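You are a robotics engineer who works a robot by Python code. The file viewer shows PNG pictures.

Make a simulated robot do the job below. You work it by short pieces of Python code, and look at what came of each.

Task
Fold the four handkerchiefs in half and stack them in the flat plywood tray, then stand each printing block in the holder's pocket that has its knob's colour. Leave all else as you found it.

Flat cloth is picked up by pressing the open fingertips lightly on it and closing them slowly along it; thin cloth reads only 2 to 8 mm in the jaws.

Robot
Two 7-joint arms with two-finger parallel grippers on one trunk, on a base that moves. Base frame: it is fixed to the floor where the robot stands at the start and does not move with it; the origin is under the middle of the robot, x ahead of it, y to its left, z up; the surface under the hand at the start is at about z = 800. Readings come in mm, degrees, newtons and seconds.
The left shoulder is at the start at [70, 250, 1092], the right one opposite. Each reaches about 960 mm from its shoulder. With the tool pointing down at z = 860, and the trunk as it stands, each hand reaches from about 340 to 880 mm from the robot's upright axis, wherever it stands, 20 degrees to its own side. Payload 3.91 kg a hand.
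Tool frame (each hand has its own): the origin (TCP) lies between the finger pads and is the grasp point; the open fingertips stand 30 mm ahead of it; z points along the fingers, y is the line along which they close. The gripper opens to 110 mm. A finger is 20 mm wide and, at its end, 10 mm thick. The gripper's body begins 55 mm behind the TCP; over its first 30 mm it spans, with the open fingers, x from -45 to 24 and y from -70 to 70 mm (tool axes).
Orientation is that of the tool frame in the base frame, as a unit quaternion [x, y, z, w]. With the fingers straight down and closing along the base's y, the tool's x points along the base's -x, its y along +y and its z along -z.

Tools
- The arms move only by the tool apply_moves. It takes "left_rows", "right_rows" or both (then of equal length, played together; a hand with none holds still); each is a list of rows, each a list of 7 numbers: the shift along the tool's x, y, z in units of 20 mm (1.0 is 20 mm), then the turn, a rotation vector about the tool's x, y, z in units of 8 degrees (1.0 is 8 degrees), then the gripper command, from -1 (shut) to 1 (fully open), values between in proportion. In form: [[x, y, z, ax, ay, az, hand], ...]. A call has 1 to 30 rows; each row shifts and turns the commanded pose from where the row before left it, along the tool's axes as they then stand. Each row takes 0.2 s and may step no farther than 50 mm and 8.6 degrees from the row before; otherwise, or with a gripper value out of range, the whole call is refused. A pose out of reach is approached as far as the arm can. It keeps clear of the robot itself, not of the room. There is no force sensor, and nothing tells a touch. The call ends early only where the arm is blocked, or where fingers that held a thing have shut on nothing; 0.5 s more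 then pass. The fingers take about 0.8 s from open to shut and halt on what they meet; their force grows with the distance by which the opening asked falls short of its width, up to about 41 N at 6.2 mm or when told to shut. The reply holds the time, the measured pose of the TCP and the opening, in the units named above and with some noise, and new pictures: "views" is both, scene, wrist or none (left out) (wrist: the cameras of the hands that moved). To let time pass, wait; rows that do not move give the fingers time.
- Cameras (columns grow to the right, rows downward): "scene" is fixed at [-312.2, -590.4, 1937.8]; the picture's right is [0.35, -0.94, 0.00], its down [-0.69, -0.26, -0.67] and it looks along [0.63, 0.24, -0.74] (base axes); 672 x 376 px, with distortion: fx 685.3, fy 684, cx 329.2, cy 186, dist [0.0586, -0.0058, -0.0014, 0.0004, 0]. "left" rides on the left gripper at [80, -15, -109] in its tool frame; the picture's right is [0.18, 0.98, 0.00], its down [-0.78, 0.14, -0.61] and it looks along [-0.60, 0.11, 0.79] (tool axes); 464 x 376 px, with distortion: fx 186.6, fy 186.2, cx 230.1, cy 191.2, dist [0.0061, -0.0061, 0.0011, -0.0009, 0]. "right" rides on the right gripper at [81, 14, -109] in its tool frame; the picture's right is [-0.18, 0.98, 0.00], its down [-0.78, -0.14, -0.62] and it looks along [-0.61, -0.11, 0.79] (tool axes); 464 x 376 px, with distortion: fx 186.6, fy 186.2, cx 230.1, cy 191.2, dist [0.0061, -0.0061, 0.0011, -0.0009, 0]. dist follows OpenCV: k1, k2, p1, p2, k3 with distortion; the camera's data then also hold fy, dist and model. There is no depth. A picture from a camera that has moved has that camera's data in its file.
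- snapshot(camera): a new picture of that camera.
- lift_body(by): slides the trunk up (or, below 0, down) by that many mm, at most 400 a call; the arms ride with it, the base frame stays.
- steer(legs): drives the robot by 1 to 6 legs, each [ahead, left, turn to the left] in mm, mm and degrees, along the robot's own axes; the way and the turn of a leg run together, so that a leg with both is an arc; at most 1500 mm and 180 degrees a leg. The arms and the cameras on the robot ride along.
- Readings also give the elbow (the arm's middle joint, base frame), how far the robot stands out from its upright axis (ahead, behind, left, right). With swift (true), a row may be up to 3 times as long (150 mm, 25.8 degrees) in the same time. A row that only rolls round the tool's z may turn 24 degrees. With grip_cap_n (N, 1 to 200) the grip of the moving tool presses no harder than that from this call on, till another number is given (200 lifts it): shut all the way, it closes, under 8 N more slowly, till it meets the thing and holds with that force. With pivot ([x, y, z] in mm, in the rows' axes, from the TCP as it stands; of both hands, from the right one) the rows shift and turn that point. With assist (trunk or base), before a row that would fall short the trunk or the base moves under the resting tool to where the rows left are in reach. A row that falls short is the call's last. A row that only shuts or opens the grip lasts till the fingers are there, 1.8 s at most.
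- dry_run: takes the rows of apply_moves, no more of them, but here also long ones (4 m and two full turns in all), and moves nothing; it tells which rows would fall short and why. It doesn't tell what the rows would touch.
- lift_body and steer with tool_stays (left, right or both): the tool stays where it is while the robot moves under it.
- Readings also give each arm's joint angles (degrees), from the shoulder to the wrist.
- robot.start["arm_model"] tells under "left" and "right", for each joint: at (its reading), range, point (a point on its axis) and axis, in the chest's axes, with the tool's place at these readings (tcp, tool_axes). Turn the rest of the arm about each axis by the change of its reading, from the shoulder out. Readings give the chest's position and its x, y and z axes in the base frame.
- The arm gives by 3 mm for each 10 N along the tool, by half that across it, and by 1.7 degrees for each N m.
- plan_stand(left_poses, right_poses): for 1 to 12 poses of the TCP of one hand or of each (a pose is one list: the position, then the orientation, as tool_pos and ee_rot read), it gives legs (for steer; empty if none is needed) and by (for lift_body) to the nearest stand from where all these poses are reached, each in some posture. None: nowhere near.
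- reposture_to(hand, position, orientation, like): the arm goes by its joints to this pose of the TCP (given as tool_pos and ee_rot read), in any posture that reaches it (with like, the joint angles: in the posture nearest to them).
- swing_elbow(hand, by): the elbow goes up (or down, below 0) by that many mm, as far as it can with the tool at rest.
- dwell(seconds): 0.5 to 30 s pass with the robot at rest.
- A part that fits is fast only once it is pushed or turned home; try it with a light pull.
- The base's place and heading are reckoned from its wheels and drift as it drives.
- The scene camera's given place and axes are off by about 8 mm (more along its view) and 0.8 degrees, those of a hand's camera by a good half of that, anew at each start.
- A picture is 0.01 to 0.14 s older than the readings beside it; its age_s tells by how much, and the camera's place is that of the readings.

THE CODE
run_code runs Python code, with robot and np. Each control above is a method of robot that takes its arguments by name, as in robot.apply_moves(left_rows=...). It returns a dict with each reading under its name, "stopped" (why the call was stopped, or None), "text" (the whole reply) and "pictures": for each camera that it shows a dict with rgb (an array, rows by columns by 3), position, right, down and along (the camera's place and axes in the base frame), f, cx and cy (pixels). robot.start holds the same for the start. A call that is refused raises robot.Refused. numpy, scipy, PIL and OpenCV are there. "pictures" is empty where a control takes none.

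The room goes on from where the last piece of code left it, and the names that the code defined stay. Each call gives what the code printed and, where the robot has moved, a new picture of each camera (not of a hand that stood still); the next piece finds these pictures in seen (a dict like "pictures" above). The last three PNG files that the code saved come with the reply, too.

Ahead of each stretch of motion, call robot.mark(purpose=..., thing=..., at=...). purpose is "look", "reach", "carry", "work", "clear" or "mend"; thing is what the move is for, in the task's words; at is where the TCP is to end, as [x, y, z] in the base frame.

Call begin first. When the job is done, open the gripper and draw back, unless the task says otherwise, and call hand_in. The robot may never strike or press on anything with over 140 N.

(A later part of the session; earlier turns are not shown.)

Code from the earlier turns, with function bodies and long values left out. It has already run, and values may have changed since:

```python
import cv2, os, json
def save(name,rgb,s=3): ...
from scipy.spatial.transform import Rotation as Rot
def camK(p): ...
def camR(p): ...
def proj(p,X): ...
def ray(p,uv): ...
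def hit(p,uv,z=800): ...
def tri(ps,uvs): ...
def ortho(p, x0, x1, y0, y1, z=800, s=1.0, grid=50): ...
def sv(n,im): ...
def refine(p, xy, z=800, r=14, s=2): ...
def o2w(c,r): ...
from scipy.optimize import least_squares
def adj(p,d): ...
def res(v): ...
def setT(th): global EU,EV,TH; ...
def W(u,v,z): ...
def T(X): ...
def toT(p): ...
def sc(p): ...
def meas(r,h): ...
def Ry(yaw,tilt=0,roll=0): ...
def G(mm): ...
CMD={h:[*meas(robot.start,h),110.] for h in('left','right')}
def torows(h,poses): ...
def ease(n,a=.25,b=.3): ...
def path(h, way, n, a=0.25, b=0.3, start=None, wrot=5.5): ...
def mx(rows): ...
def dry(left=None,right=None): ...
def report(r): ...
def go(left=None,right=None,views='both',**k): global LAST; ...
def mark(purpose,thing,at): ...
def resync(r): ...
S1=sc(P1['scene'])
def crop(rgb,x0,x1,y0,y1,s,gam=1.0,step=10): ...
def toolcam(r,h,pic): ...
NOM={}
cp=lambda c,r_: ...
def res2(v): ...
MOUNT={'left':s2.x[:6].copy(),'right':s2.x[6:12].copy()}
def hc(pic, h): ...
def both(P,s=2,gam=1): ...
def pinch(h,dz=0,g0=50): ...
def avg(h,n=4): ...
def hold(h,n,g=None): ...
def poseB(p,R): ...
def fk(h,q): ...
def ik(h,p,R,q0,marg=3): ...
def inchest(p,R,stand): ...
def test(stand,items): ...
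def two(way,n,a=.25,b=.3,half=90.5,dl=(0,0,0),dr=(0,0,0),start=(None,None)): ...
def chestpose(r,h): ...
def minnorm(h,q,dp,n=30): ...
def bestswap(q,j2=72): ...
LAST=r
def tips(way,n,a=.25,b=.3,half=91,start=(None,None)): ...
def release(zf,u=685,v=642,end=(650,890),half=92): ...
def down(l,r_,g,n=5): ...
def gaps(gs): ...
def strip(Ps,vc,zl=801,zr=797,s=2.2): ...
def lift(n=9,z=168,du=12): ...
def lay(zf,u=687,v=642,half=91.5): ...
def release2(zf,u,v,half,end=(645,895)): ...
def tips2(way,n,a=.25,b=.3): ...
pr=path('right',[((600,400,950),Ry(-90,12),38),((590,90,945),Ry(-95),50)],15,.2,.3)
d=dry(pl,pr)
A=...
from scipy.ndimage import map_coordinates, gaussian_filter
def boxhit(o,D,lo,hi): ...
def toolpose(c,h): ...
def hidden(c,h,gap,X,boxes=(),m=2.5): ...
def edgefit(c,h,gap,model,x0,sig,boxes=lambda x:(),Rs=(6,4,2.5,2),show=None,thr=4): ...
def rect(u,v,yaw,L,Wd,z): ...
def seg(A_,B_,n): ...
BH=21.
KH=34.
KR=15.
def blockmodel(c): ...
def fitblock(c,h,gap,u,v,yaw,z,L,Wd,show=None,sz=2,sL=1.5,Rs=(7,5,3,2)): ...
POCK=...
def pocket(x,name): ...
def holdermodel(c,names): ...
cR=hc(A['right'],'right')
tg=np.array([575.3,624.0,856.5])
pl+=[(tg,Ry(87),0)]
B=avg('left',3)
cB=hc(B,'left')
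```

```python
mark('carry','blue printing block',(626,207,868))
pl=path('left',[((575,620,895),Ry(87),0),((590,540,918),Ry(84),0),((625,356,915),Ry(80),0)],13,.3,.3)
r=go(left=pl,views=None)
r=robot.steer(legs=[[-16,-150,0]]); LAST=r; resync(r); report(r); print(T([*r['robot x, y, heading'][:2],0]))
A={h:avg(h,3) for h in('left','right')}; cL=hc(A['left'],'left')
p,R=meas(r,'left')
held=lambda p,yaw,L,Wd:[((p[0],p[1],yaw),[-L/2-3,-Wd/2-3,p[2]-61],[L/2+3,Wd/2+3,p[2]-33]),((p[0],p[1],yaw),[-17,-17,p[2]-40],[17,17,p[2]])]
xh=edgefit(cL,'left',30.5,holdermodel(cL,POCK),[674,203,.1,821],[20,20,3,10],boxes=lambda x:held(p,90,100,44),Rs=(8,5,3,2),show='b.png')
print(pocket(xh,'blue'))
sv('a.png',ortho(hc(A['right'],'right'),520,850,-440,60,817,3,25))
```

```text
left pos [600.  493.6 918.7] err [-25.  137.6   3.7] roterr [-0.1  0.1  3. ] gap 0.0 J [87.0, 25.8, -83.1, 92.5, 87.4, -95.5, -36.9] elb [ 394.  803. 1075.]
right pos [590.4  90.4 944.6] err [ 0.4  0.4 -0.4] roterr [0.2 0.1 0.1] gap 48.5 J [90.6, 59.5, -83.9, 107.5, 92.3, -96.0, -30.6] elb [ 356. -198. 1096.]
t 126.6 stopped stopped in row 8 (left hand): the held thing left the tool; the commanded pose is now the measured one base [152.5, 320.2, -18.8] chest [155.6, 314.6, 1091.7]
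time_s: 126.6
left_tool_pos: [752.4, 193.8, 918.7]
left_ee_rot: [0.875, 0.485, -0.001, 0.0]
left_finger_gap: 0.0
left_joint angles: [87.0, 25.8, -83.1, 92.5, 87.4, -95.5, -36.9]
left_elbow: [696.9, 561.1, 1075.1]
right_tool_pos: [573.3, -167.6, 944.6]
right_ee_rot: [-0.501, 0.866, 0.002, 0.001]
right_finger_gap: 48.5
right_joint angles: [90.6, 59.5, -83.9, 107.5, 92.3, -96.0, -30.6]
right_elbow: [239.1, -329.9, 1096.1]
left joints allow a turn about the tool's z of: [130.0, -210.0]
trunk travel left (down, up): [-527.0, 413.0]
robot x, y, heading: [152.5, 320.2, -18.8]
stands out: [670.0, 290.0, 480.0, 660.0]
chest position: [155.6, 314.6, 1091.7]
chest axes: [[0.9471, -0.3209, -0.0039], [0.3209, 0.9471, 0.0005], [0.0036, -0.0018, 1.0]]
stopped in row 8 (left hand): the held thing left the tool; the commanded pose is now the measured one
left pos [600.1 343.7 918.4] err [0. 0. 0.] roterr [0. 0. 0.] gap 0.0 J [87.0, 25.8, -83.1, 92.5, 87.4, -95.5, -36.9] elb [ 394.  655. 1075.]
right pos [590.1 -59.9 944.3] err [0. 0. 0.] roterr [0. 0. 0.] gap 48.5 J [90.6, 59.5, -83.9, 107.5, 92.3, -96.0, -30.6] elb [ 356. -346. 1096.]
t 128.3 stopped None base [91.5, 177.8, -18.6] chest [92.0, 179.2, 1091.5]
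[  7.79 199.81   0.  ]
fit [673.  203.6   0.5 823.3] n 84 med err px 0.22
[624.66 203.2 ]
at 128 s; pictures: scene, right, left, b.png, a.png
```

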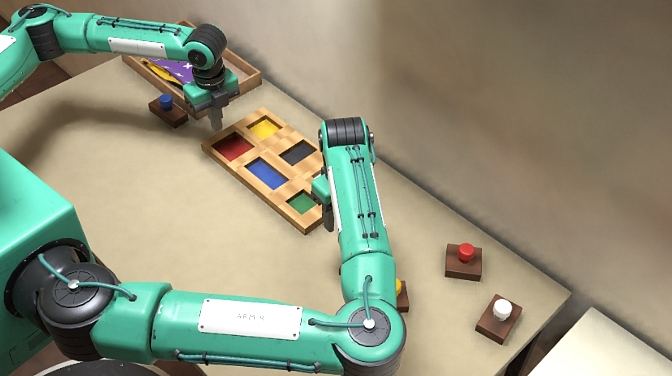

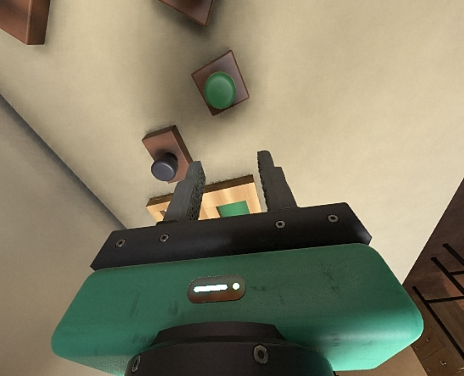

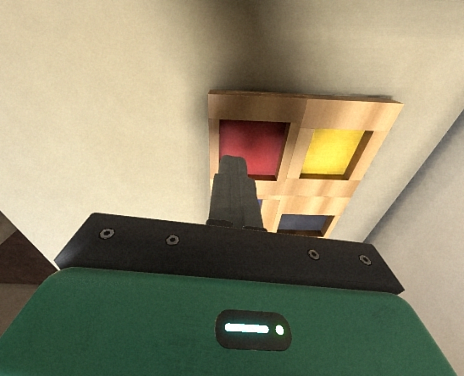

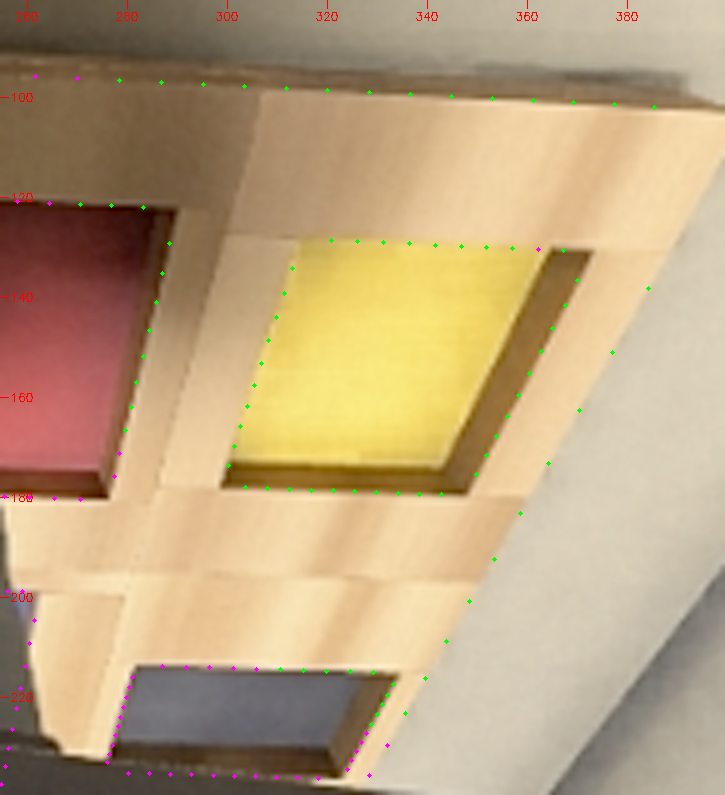

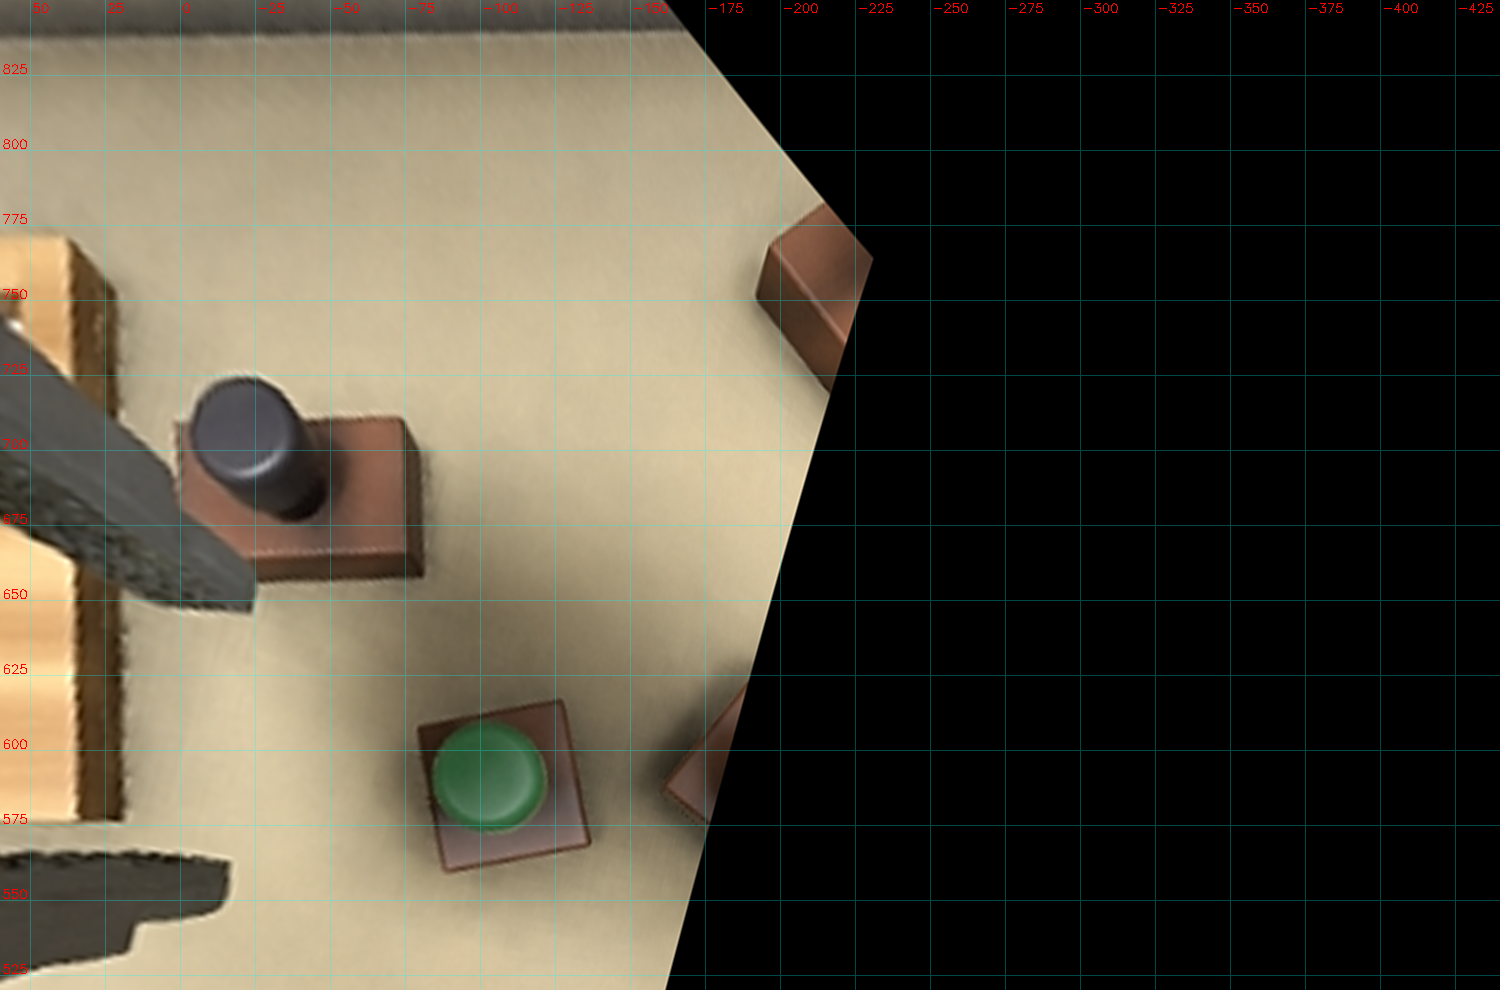

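```python
Sn=avg('scene',5); cS=sc(Sn)
sv('a.png',crop(Sn['rgb'],110,270,30,150,9,.8))
sv('b.png',ortho(cS,510,680,440,640,820,5,25))
print(np.array(torows('left',pl))[:, 6])
```

```text
[-1. -1. -1. -1. -1. -1. -1. -1. -1. -1. -1. -1. -1.]
at 128 s; pictures: a.png, b.png
```

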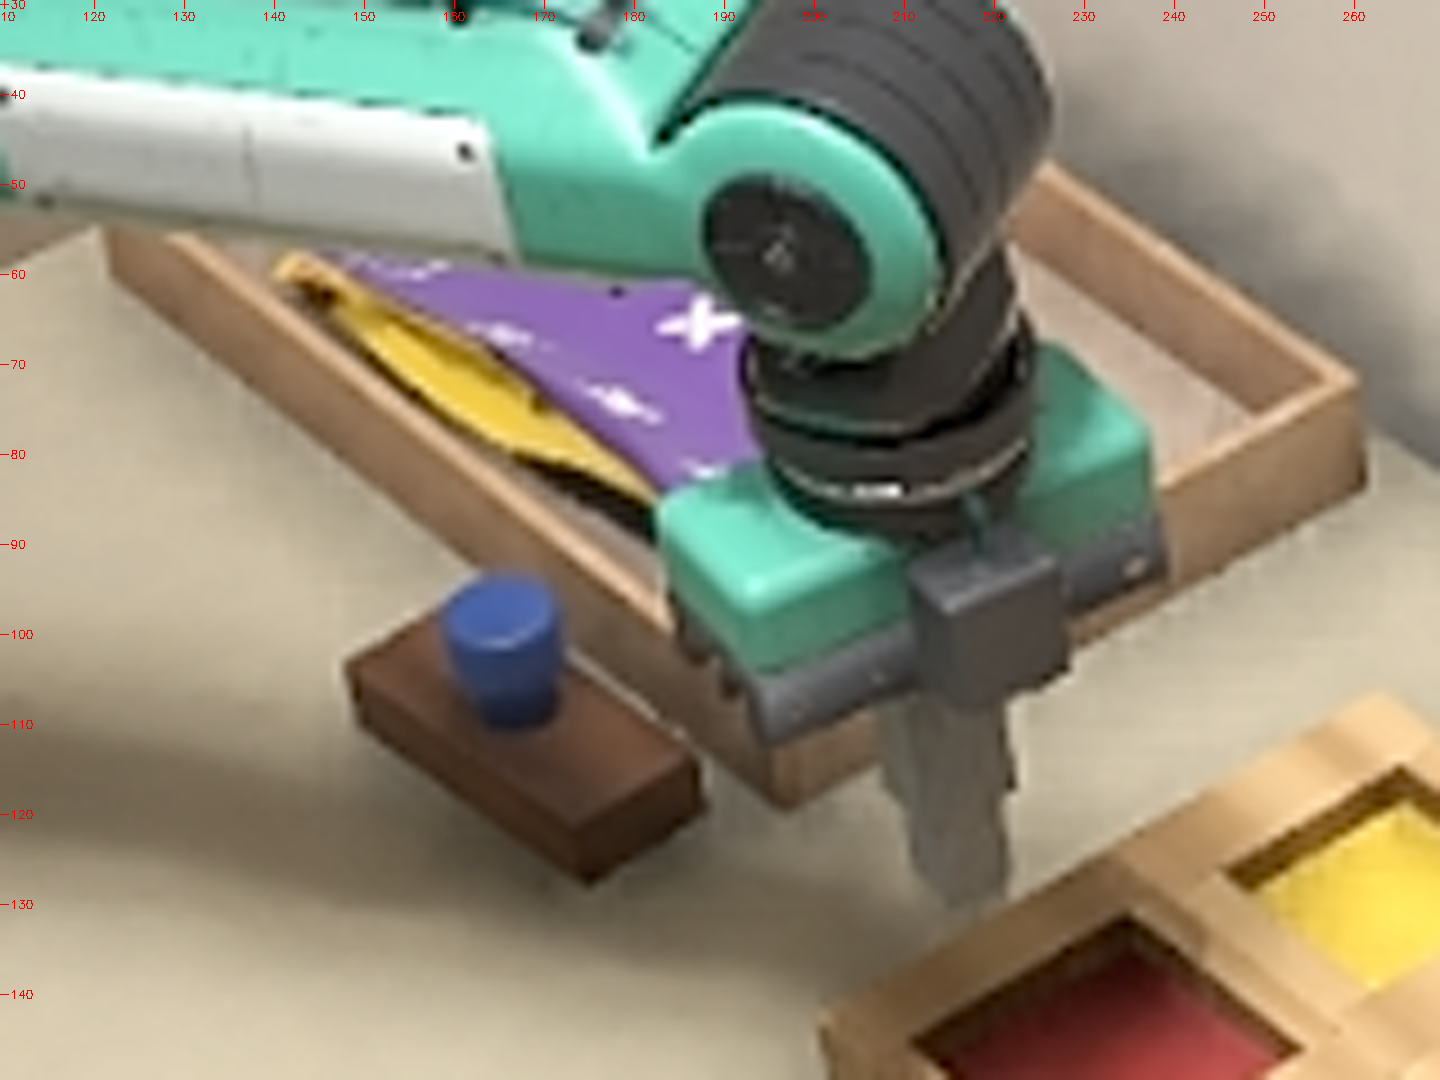

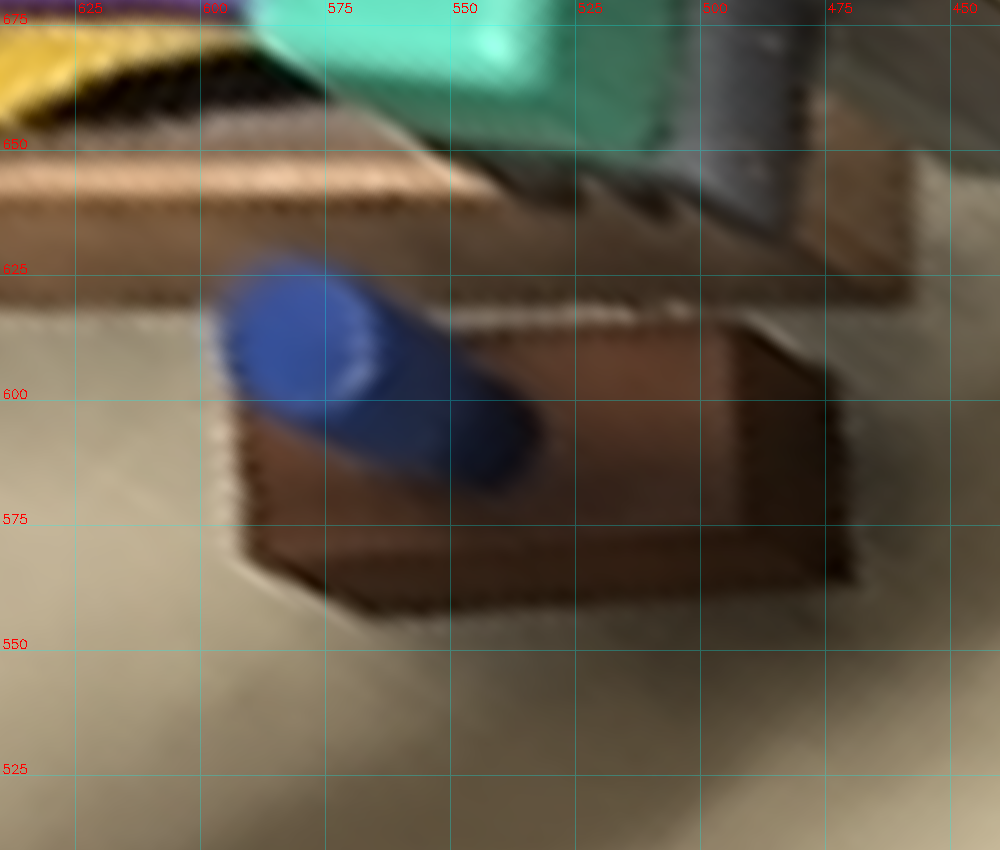

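```python
mark('mend','blue printing block',(592,539,900))
pl=path('left',[((593,500,915),Ry(86),44),((592,539,900),Ry(87),44)],8,.3,.5)
r=go(left=pl)
B=avg('left',3); cB=hc(B,'left')
sv('a.png',ortho(cB,540,660,465,625,821,6,25))
```

```text
left pos [592.1 539.9 899.8] err [ 0.1  0.9 -0.2] roterr [-0.1  0.1  0.1] gap 44.0 J [83.5, 47.3, -81.6, 95.4, 85.9, -93.7, -51.6] elb [ 297.  768. 1068.]
right pos [590.3 -57.8 944.6] err [0.2 2.1 0.3] roterr [-0.1  0.1  0.1] gap 48.5 J [90.1, 59.5, -84.2, 107.5, 91.9, -95.4, -30.6] elb [ 356. -346. 1100.]
t 131.0 stopped None base [91.5, 177.9, -18.6] chest [92.6, 180.7, 1097.4]
at 131 s; pictures: scene, left, a.png
```

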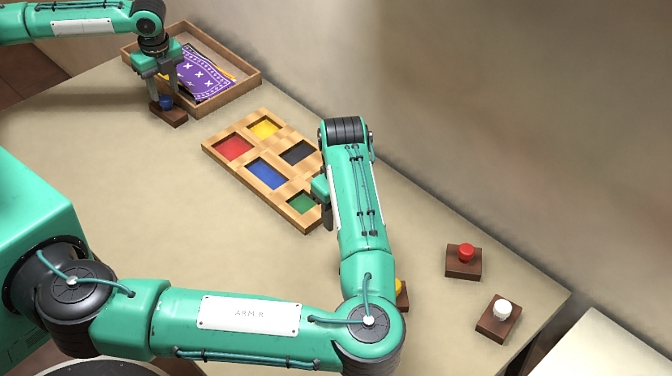

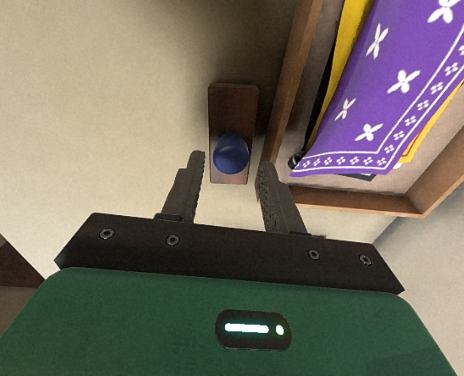

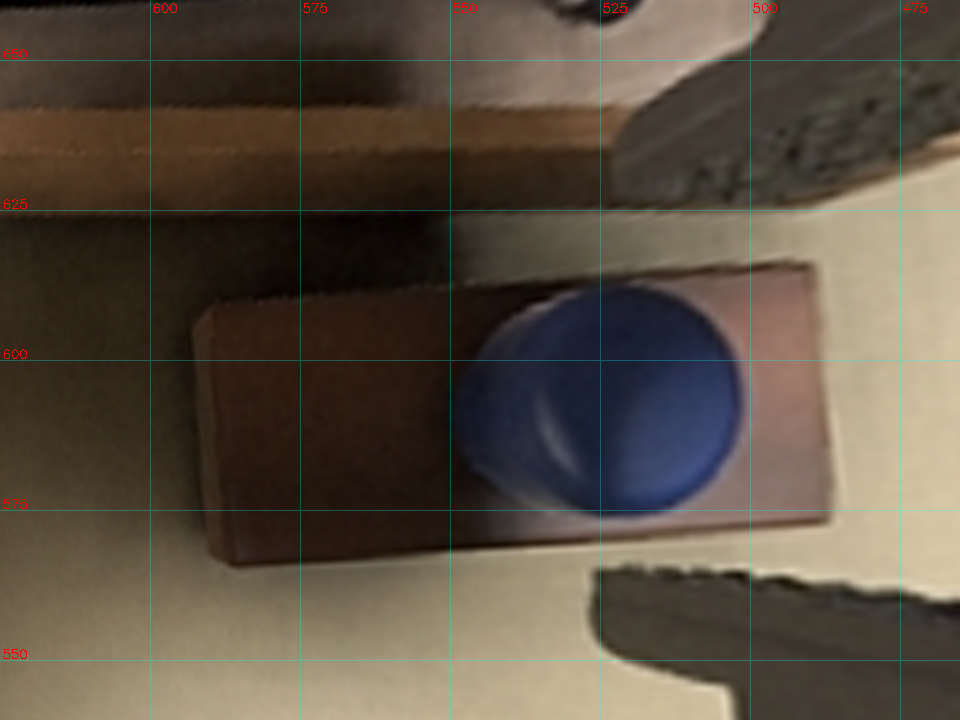

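```python
tg=np.array([591.0,537.5,855.8])
mark('mend','blue printing block',tg)
pl=path('left',[(tg,Ry(87),44)],4,.3,.6); pl+=[(tg,Ry(87),0)]*2
r=go(left=pl); B1=r['pictures']['left']
mark('carry','blue printing block',(625,203,868))
r=go(left=path('left',[(tg+[-3,-2,34],Ry(87),0)],4,.5,.4)); B2=r['pictures']['left']
import time; time.sleep(1.5); B3=avg('left',2)
sv('a.png',np.hstack([crop(b['rgb'],175,290,70,230,5,.6) for b in(B1,B2,B3)]))
```

```text
left pos [590.9 538.5 857.4] err [-0.1  1.   1.6] roterr [-0.1  0.1  0.1] gap 30.5 J [79.7, 47.1, -82.6, 95.1, 83.0, -90.2, -51.7] elb [ 295.  768. 1049.]
right pos [590.2 -58.1 944.5] err [0.  1.8 0.2] roterr [-0.1  0.1  0.1] gap 48.5 J [90.1, 59.5, -84.2, 107.5, 91.9, -95.4, -30.7] elb [ 356. -346. 1100.]
t 132.8 stopped None base [91.5, 177.9, -18.6] chest [92.1, 180.6, 1097.5]
left pos [587.5 536.9 889.9] err [-0.5  1.4  0.1] roterr [-0.1 -0.1  0.1] gap 30.5 J [82.0, 47.5, -81.0, 96.4, 84.8, -93.3, -50.9] elb [ 295.  770. 1061.]
right pos [590.3 -57.8 944.7] err [0.2 2.1 0.4] roterr [-0.1  0.1  0.1] gap 48.5 J [90.1, 59.5, -84.2, 107.5, 91.9, -95.4, -30.6] elb [ 356. -346. 1100.]
t 133.9 stopped None base [91.5, 177.9, -18.6] chest [92.7, 180.9, 1097.5]
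at 134 s; pictures: scene, left, a.png
```

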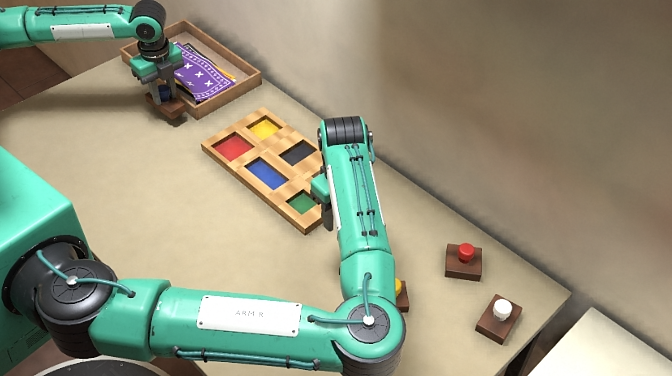

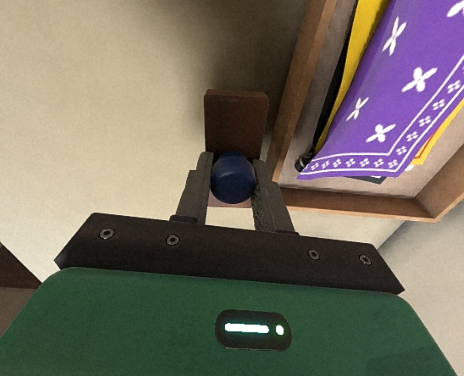

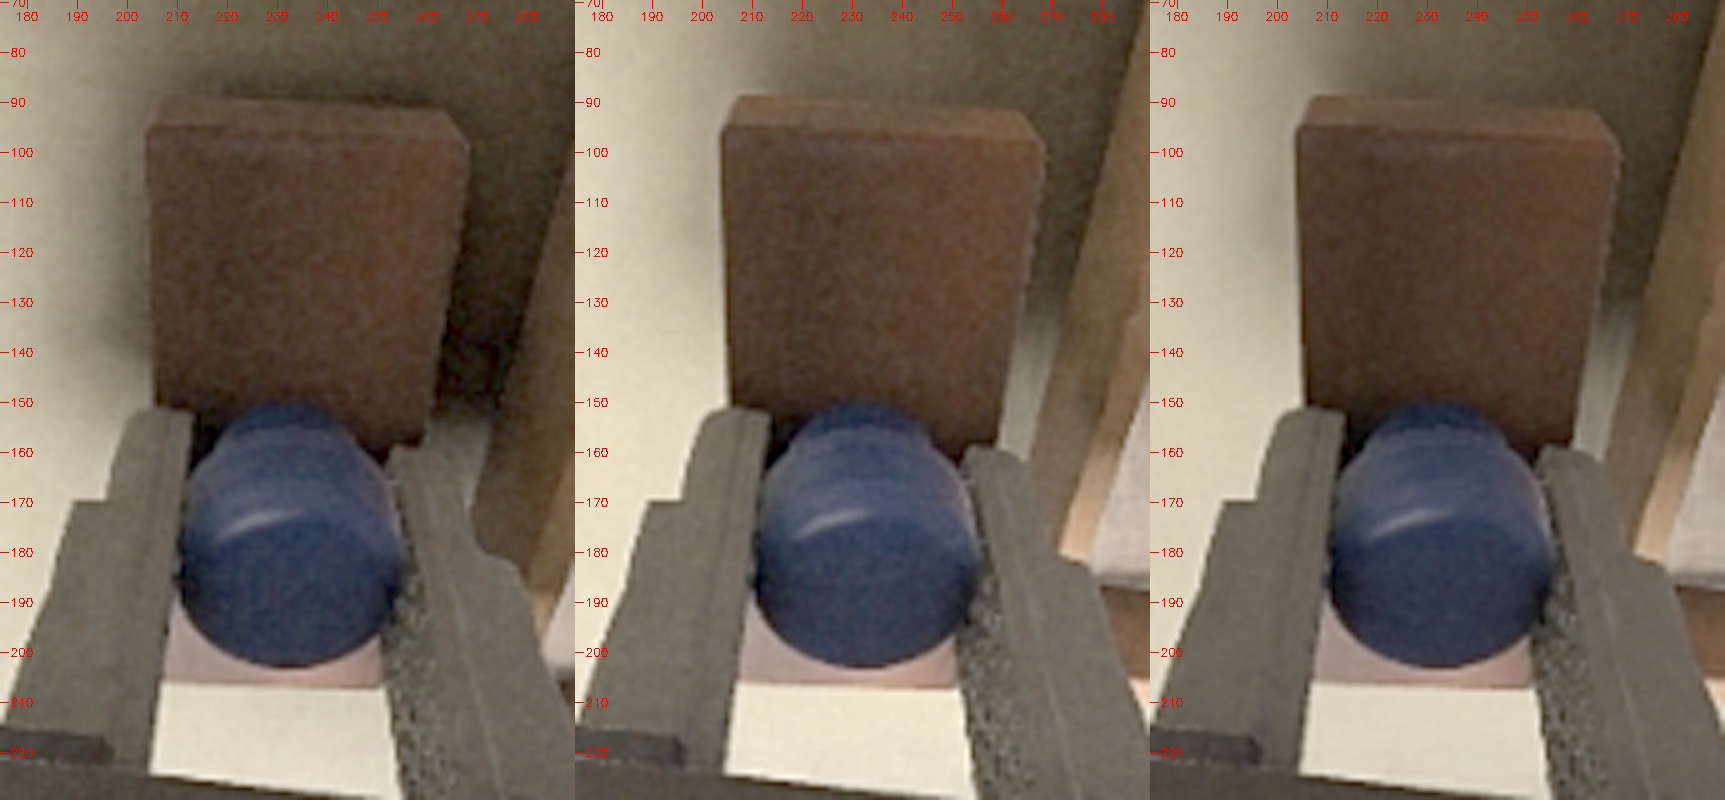

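```python
def yawof(R): return np.degrees(np.arctan2(R[1,0],R[0,0]))
def align(h,name,L,Wd,rel,xh0,others=(),zt=34.,tag='',n=4):
    # block in hand and holder, both from one picture of this hand's camera
    c=hc(avg(h,n),h); p,R=toolpose(c,h); gap=LAST[h+'_finger_gap']; yw=yawof(R)
    xb=fitblock(c,h,gap,p[0],p[1],yw+rel,p[2]-zt,L,Wd,'a.png',sz=.7,sL=.8,Rs=(4,3,2))
    bx=[((xb[0],xb[1],xb[2]),[-L/2-2,-Wd/2-2,xb[3]-BH-2],[L/2+2,Wd/2+2,xb[3]+1]),((xb[0],xb[1],0),[-17,-17,xb[3]],[17,17,xb[3]+36])]
    for o in others:
        q=pocket(xh0,o); a,b=POCK[o][2:]
        bx+=[((q[0],q[1],xh0[2]),[-a/2-3,-b/2-3,xh0[3]-5],[a/2+3,b/2+3,xh0[3]+11]),((q[0],q[1],0),[-17,-17,xh0[3]],[17,17,xh0[3]+46])]
    xh=edgefit(c,h,gap,holdermodel(c,[k for k in POCK if k not in others]),xh0,[20,20,3,6],boxes=lambda x:bx,Rs=(6,4,3,2),show='b.png')
    q=pocket(xh,name); dyaw=(xh[2]-xb[2]+45)%90-45
    print('tool',p.round(1),'yaw',round(yw,1),'| block-tool',(xb[:2]-p[:2]).round(1),'| pocket',q.round(1),'| shift needed',(q-xb[:2]).round(1),'turn',round(dyaw,1),'| bottom over rim',round(xb[3]-BH-xh[3],1))
    im=ortho(c,q[0]-80,q[0]+80,q[1]-80,q[1]+80,xh[3],5,0)
    for rr,col in((rect(*q,xh[2],*POCK[name][2:],0),(0,255,0)),(rect(*xb[:3],L,Wd,0),(255,0,0))):
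        cv2.polylines(im,[np.c_[(q[1]+80-rr[:,1])*5,(q[0]+80-rr[:,0])*5].round().astype(np.int32)],True,col,1)
    sv('c.png',im)
    return xb,xh,q-xb[:2],dyaw
XH={'left':xh.copy(),'right':np.array([674,215.5,.9,818.])}
q=pocket(xh,'blue')
pl=path('left',[((592,470,897),Ry(86),0),((q[0],q[1]+30,896),Ry(83.7),0),((q[0],q[1]-1,886),Ry(83.5),0)],15,.3,.4)
r=go(left=pl)
if not r['stopped']: xb,xh,sh,dy=align('left','blue',100,43.5,7,XH['left'])
```

```text
left pos [625.2 203.8 886. ] err [ 0.6  1.6 -0. ] roterr [-0.1 -0.1  0.2] gap 30.5 J [83.9, 6.4, -83.2, 76.9, 82.5, -94.2, -32.7] elb [ 438.  528. 1052.]
right pos [590.4 -58.6 944.3] err [0.3 1.3 0. ] roterr [-0.1  0.1  0.1] gap 48.5 J [90.6, 59.4, -83.9, 107.5, 92.3, -95.9, -30.5] elb [ 356. -346. 1097.]
t 138.0 stopped None base [91.5, 177.9, -18.6] chest [92.5, 179.3, 1092.3]
fit [624.8 205.1  90.8 852.2 100.6  43.4  34.5  15. ] n 47 med err px 0.04
fit [672.3 204.7   0.4 823.2] n 104 med err px 0.26
tool [624.6 204.2 885.9] yaw 83.7 | block-tool [0.3 0.9] | pocket [624.  204.4] | shift needed [-0.8 -0.7] turn -0.5 | bottom over rim 8.0
at 138 s; pictures: scene, left, a.png, b.png, c.png
```

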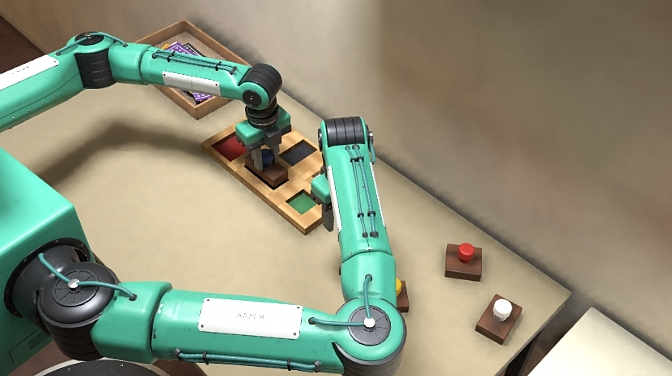

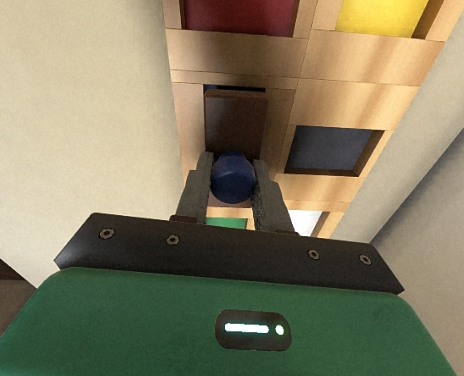

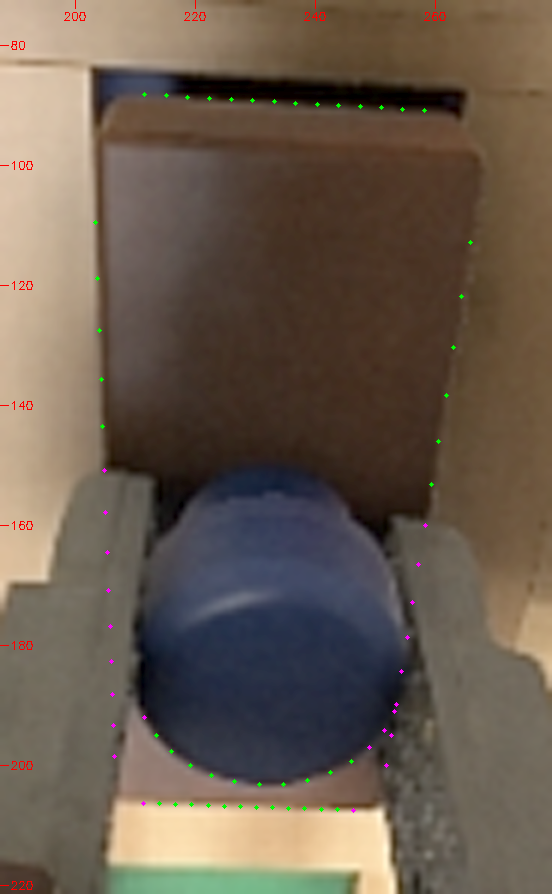

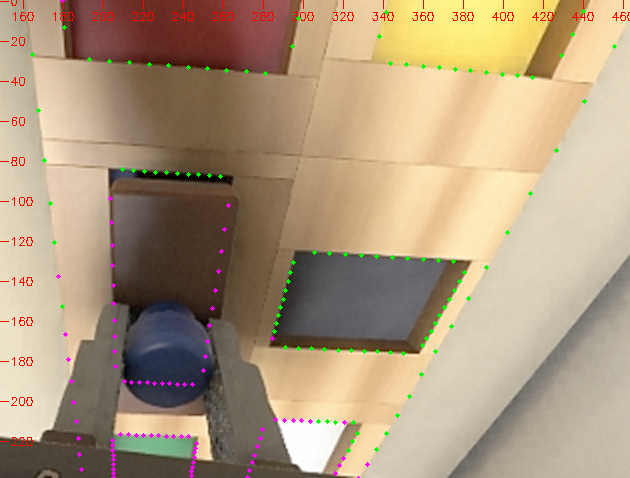

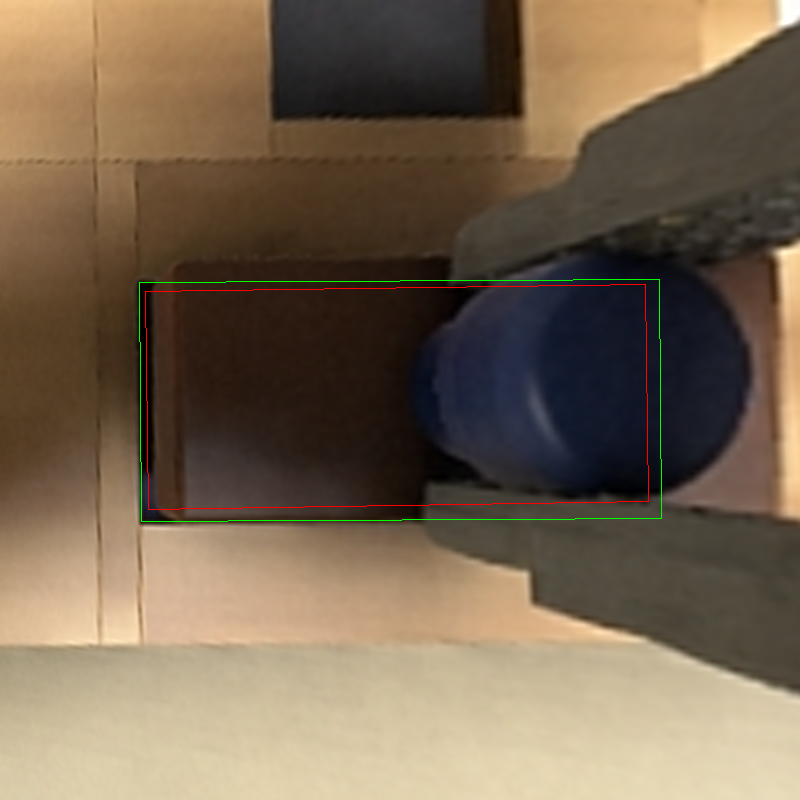

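```python
def insert(h,sh,dy,drop,n=6):
    p,R,g=CMD[h]; R2=Rot.from_euler('z',dy,degrees=True).as_matrix()@R; q=p+[sh[0],sh[1],0]
    z0=meas(LAST,h)[0][2]
    r=go(**{h:path(h,[(q+[0,0,-3],R2,g),(q+[0,0,-drop],R2,g)],n,.4,.4)})
    print('went down',round(z0-meas(r,h)[0][2],1),'of',drop)
    sv('a.png',crop(r['pictures'][h]['rgb'],140,330,50,230,5,.6)); return r
r=insert('left',sh,dy,22)
```

```text
left pos [624.4 203.  867.1] err [0.5 1.5 3.1] roterr [-0.1 -0.1  0.3] gap 30.5 J [82.4, 6.3, -84.0, 76.7, 81.2, -92.9, -33.3] elb [ 437.  526. 1042.]
right pos [590.1 -58.6 944.5] err [-0.1  1.3  0.2] roterr [-0.1  0.1  0.1] gap 48.5 J [90.6, 59.4, -83.9, 107.5, 92.2, -95.9, -30.5] elb [ 356. -346. 1097.]
t 139.4 stopped None base [91.5, 177.9, -18.6] chest [92.2, 179.4, 1092.5]
went down 18.9 of 22
at 139 s; pictures: scene, left, a.png
```

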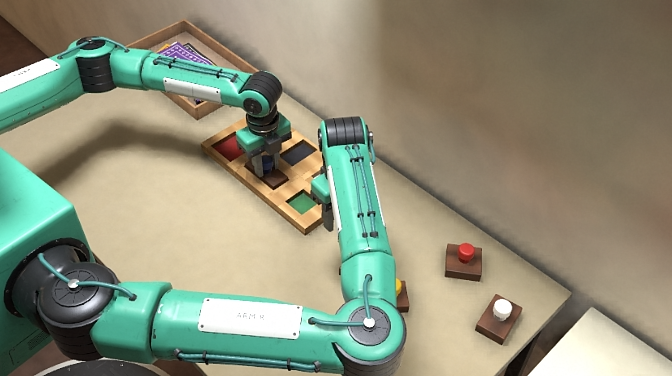

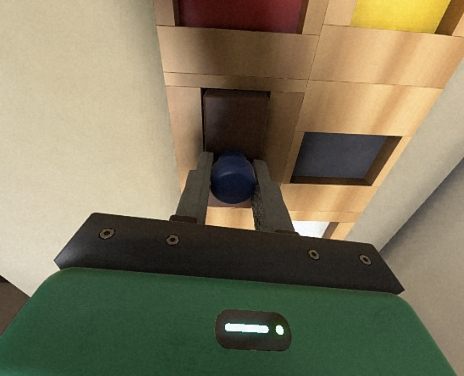

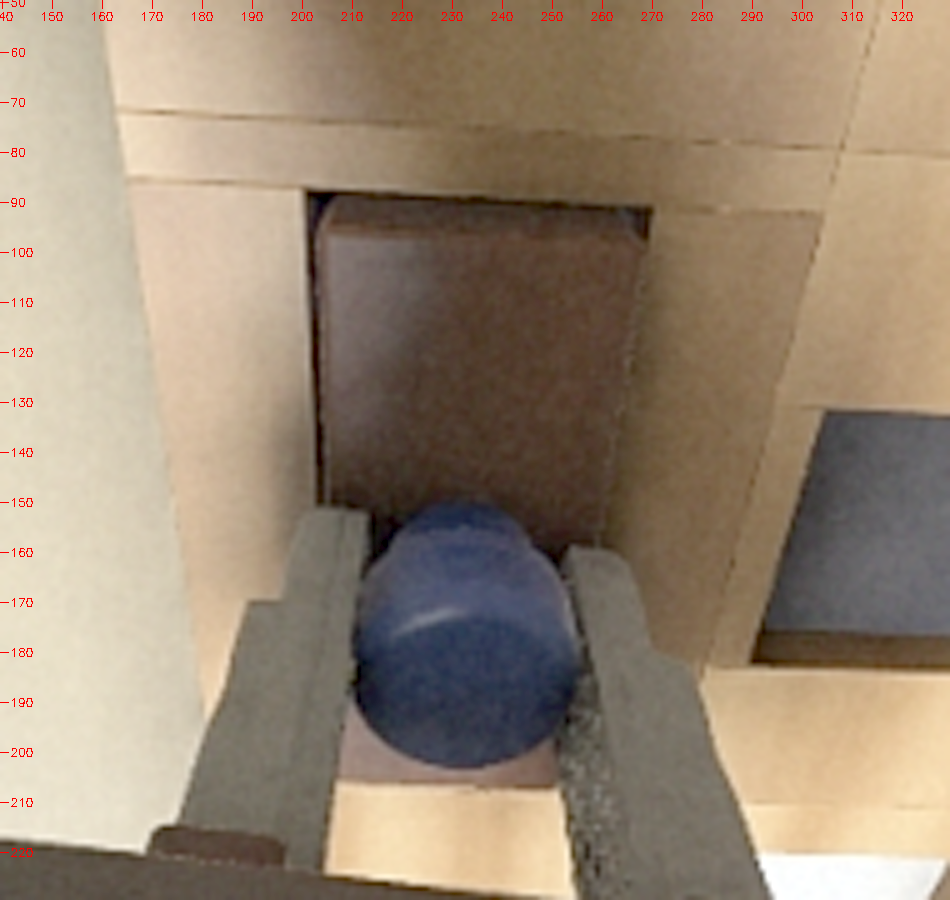

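```python
cR=hc(avg('right',4),'right')
xg=fitblock(cR,'right',48.5,588.1,-107.9,10.9,817.5,49,49,'b.png',sz=1)
xk=fitblock(cR,'right',48.5,688,-37,91,817.5,75,45,'c.png',sz=1)
CMD['right'][0]=meas(LAST,'right')[0]
p,R,g=CMD['left']
pl=[(p+[0,0,3],R,40),(p+[0,0,5],R,48)]
pl+=path('left',[(p+[-2,3,55],R,50),((560,350,955),Ry(90),60),((470,560,970),Ry(100),70)],14,.3,.3,start=pl[-1])
tg=np.array([xg[0],xg[1],852.3])
pr=path('right',[(tg+[0,0,48],Ry(-91),48),(tg,Ry(-90),48)],16,.5,.5)
d=dry(pl,pr)
```

```text
fit [ 587.8 -107.2   10.1  817.8   50.4   50.    34.7   15.6] n 68 med err px 0.05
fit [686.8 -37.8  91.7 817.8  75.5  46.4  34.8  15.1] n 40 med err px 0.01
{'left_rows': (16, (np.float64(50.9), np.float64(1.8))), 'right_rows': (16, (np.float64(10.6), np.float64(0.7)))}
every row is in reach
at 139 s; pictures: scene, b.png, c.png
```

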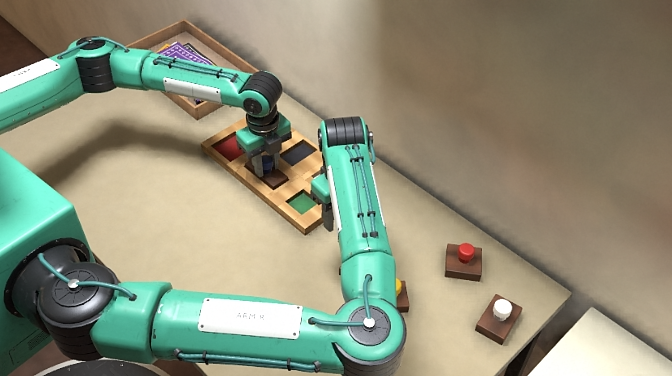

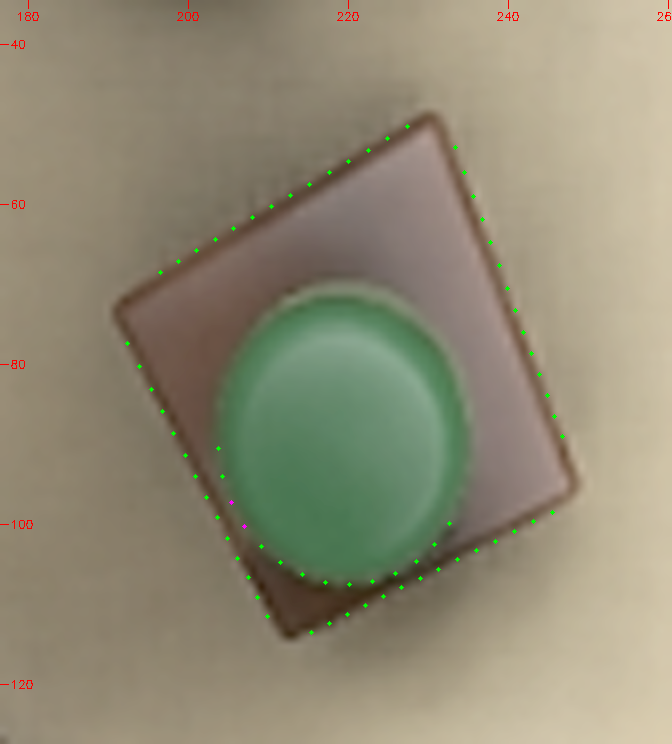

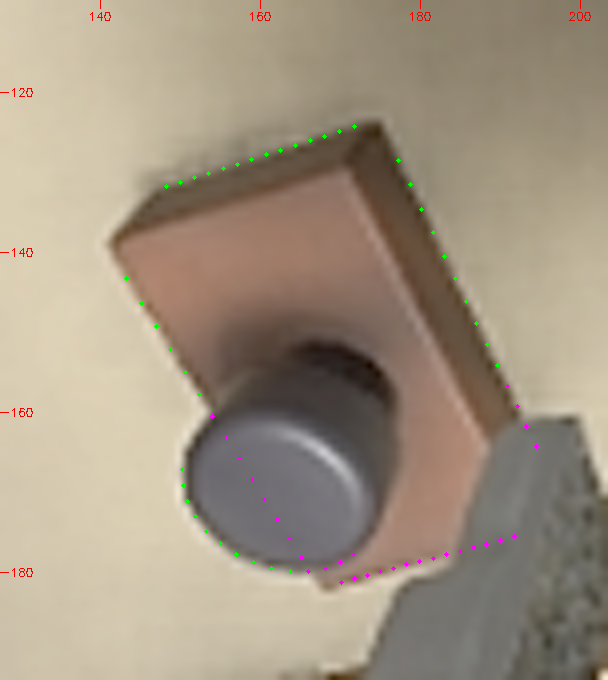

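```python
pl=[(p+[0,0,3],R,40),(p+[0,0,5],R,48)]
pl+=path('left',[(p+[-2,3,55],R,50),((560,350,950),Ry(90),55),((480,540,960),Ry(95),60)],15,.3,.3,start=pl[-1])
pr=path('right',[(tg+[0,0,48],Ry(-91),48),(tg,Ry(-90),48)],17,.5,.5)
print(mx(torows('left',pl)))
mark('reach','green printing block',tg)
r=go(pl,pr,views=None)
def grip(h):
    p,R,g=CMD[h]; r=go(**{h:[(p,R,0)]*2}); return r
if not r['stopped'] and np.linalg.norm(meas(r,'right')[0]-tg)<3.5:
    r=grip('right'); c=hc(avg('right',3),'right')
    xg2=fitblock(c,'right',r['right_finger_gap'],*xg[:6],'a.png',sz=.7,sL=.7,Rs=(4,3,2)); print(toolpose(c,'right')[0])
```

```text
(np.float64(44.4), np.float64(1.6))
left pos [479.  541.8 959.4] err [-1.   1.8 -0.6] roterr [-0.1  0.1 -0.2] gap 60.8 J [84.6, 58.5, -74.6, 116.2, 92.1, -100.7, -34.0] elb [ 233.  812. 1081.]
right pos [ 588.2 -106.8  853. ] err [0.4 0.3 0.7] roterr [-0.2 -0.   0.1] gap 48.5 J [81.1, 64.8, -86.6, 106.7, 84.9, -86.5, -41.9] elb [ 324. -369. 1069.]
t 143.9 stopped None base [91.5, 177.9, -18.6] chest [92.2, 181.2, 1096.6]
left pos [479.6 541.3 959.8] err [-0.4  1.3 -0.2] roterr [-0.1  0.1 -0.2] gap 60.8 J [84.6, 58.4, -74.6, 116.2, 92.1, -100.8, -33.9] elb [ 233.  813. 1081.]
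right pos [ 588.  -107.5  852.9] err [ 0.2 -0.3  0.6] roterr [0.1 0.1 0.1] gap 30.4 J [81.0, 64.9, -86.5, 106.7, 84.9, -86.6, -42.0] elb [ 323. -369. 1069.]
t 145.1 stopped None base [91.5, 177.9, -18.6] chest [92.1, 181.3, 1096.5]
fit [ 588.9 -106.9   11.   817.8   49.7   50.3   34.6   15.6] n 33 med err px 0.02
[ 588.09 -107.63  853.11]
at 145 s; pictures: scene, right, left, a.png
```

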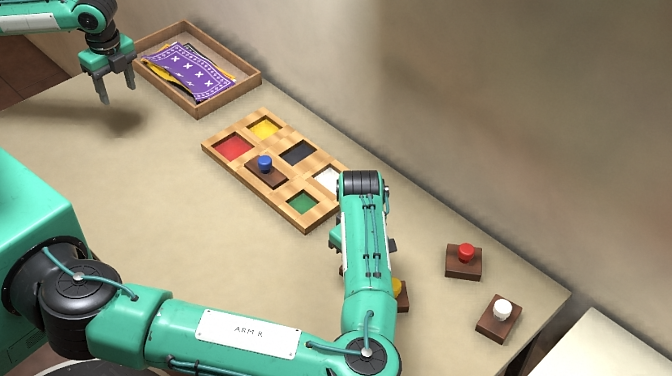

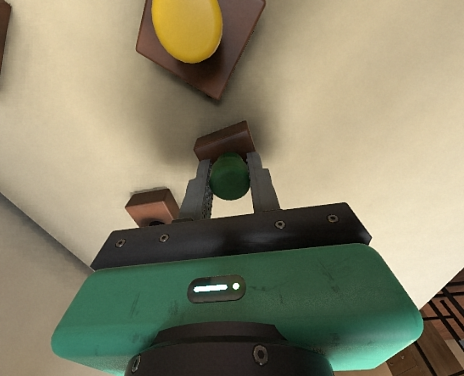

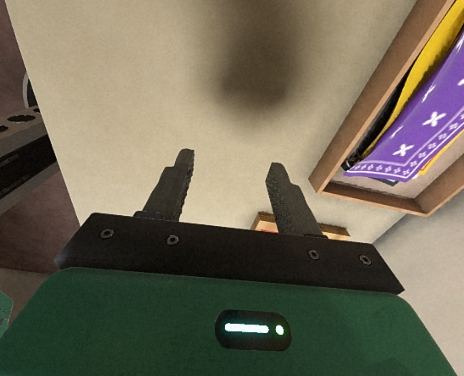

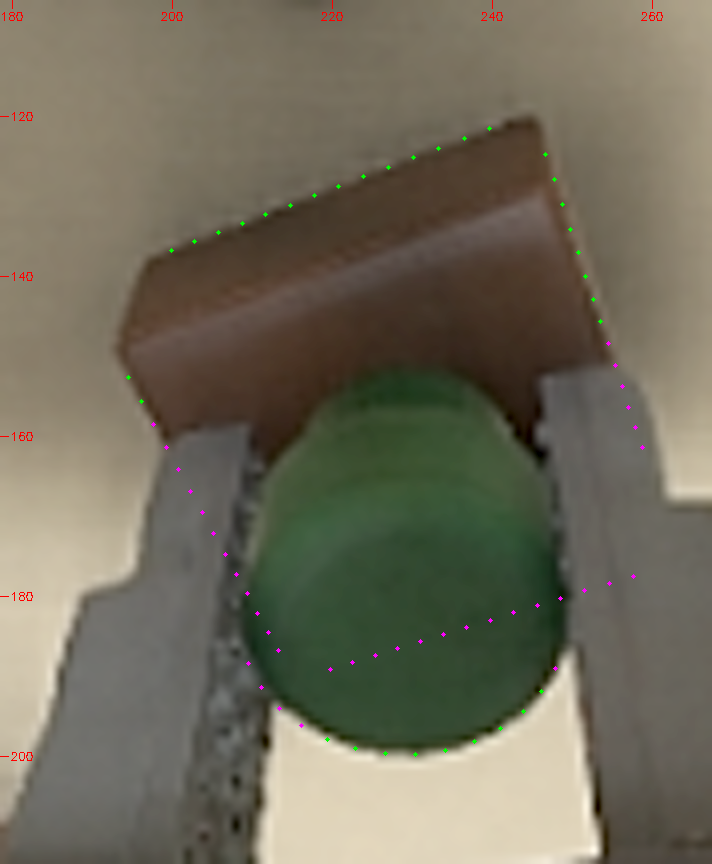

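```python
def carry(h,name,xblk,via,turn,n,zh=883.,zc=896.):
    p,R,g=CMD[h]; pm,Rm=meas(LAST,h); q=pocket(XH[h],name)
    Z=lambda a:Rot.from_euler('z',a,degrees=True).as_matrix()
    off=(Z(turn)@np.r_[xblk[:2]-pm[:2],0])[:2]; e=q-off
    mark('carry',name+' printing block',(*e,zh-19))
    way=[((p[0],p[1],p[2]+28),R,0)]+[((u,v,z or zc),Z(turn*f)@R,0) for u,v,z,f in via]+[((*e,zh),Z(turn)@R,0)]
    pl=path(h,way,n,.3,.4); d=robot.dry_run(**{h+'_rows':torows(h,pl)}); print(mx(torows(h,pl)),d['text'])
    if 'every row' in d['text']: return go(**{h:pl})
XH['right']=np.array([673,215.5,.9,818.])
r=carry('right','green',xg2,[(596,-60,0,.3),(623,70,0,.95)],-10,13)
if not r['stopped']: xb,xh,sh,dy=align('right','green',50,50,101,XH['right'],['blue'],zt=35.3)
```

```text
(np.float64(28.7), np.float64(1.5)) every row is in reach
left pos [479.8 542.2 959.4] err [-0.2  2.2 -0.6] roterr [-0.1  0.1 -0.2] gap 60.8 J [84.4, 58.4, -74.3, 116.2, 92.1, -100.9, -33.9] elb [ 233.  812. 1080.]
right pos [625.6  93.7 882.6] err [ 0.   0.2 -0.4] roterr [0.  0.  0.4] gap 30.4 J [84.6, 38.5, -85.7, 97.6, 85.8, -91.4, -15.2] elb [ 448. -234. 1067.]
t 148.4 stopped None base [91.5, 177.9, -18.6] chest [92.9, 181.6, 1096.1]
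fit [626.   93.6   0.8 847.9  50.5  50.1  35.2  15.3] n 34 med err px 0.02
fit [670.2 214.8   0.8 818.7] n 79 med err px 0.25
tool [625.7  93.5 882.9] yaw -99.6 | block-tool [0.3 0.2] | pocket [623.7  93.3] | shift needed [-2.4 -0.4] turn -0.0 | bottom over rim 8.2
at 148 s; pictures: scene, right, a.png, b.png, c.png
```

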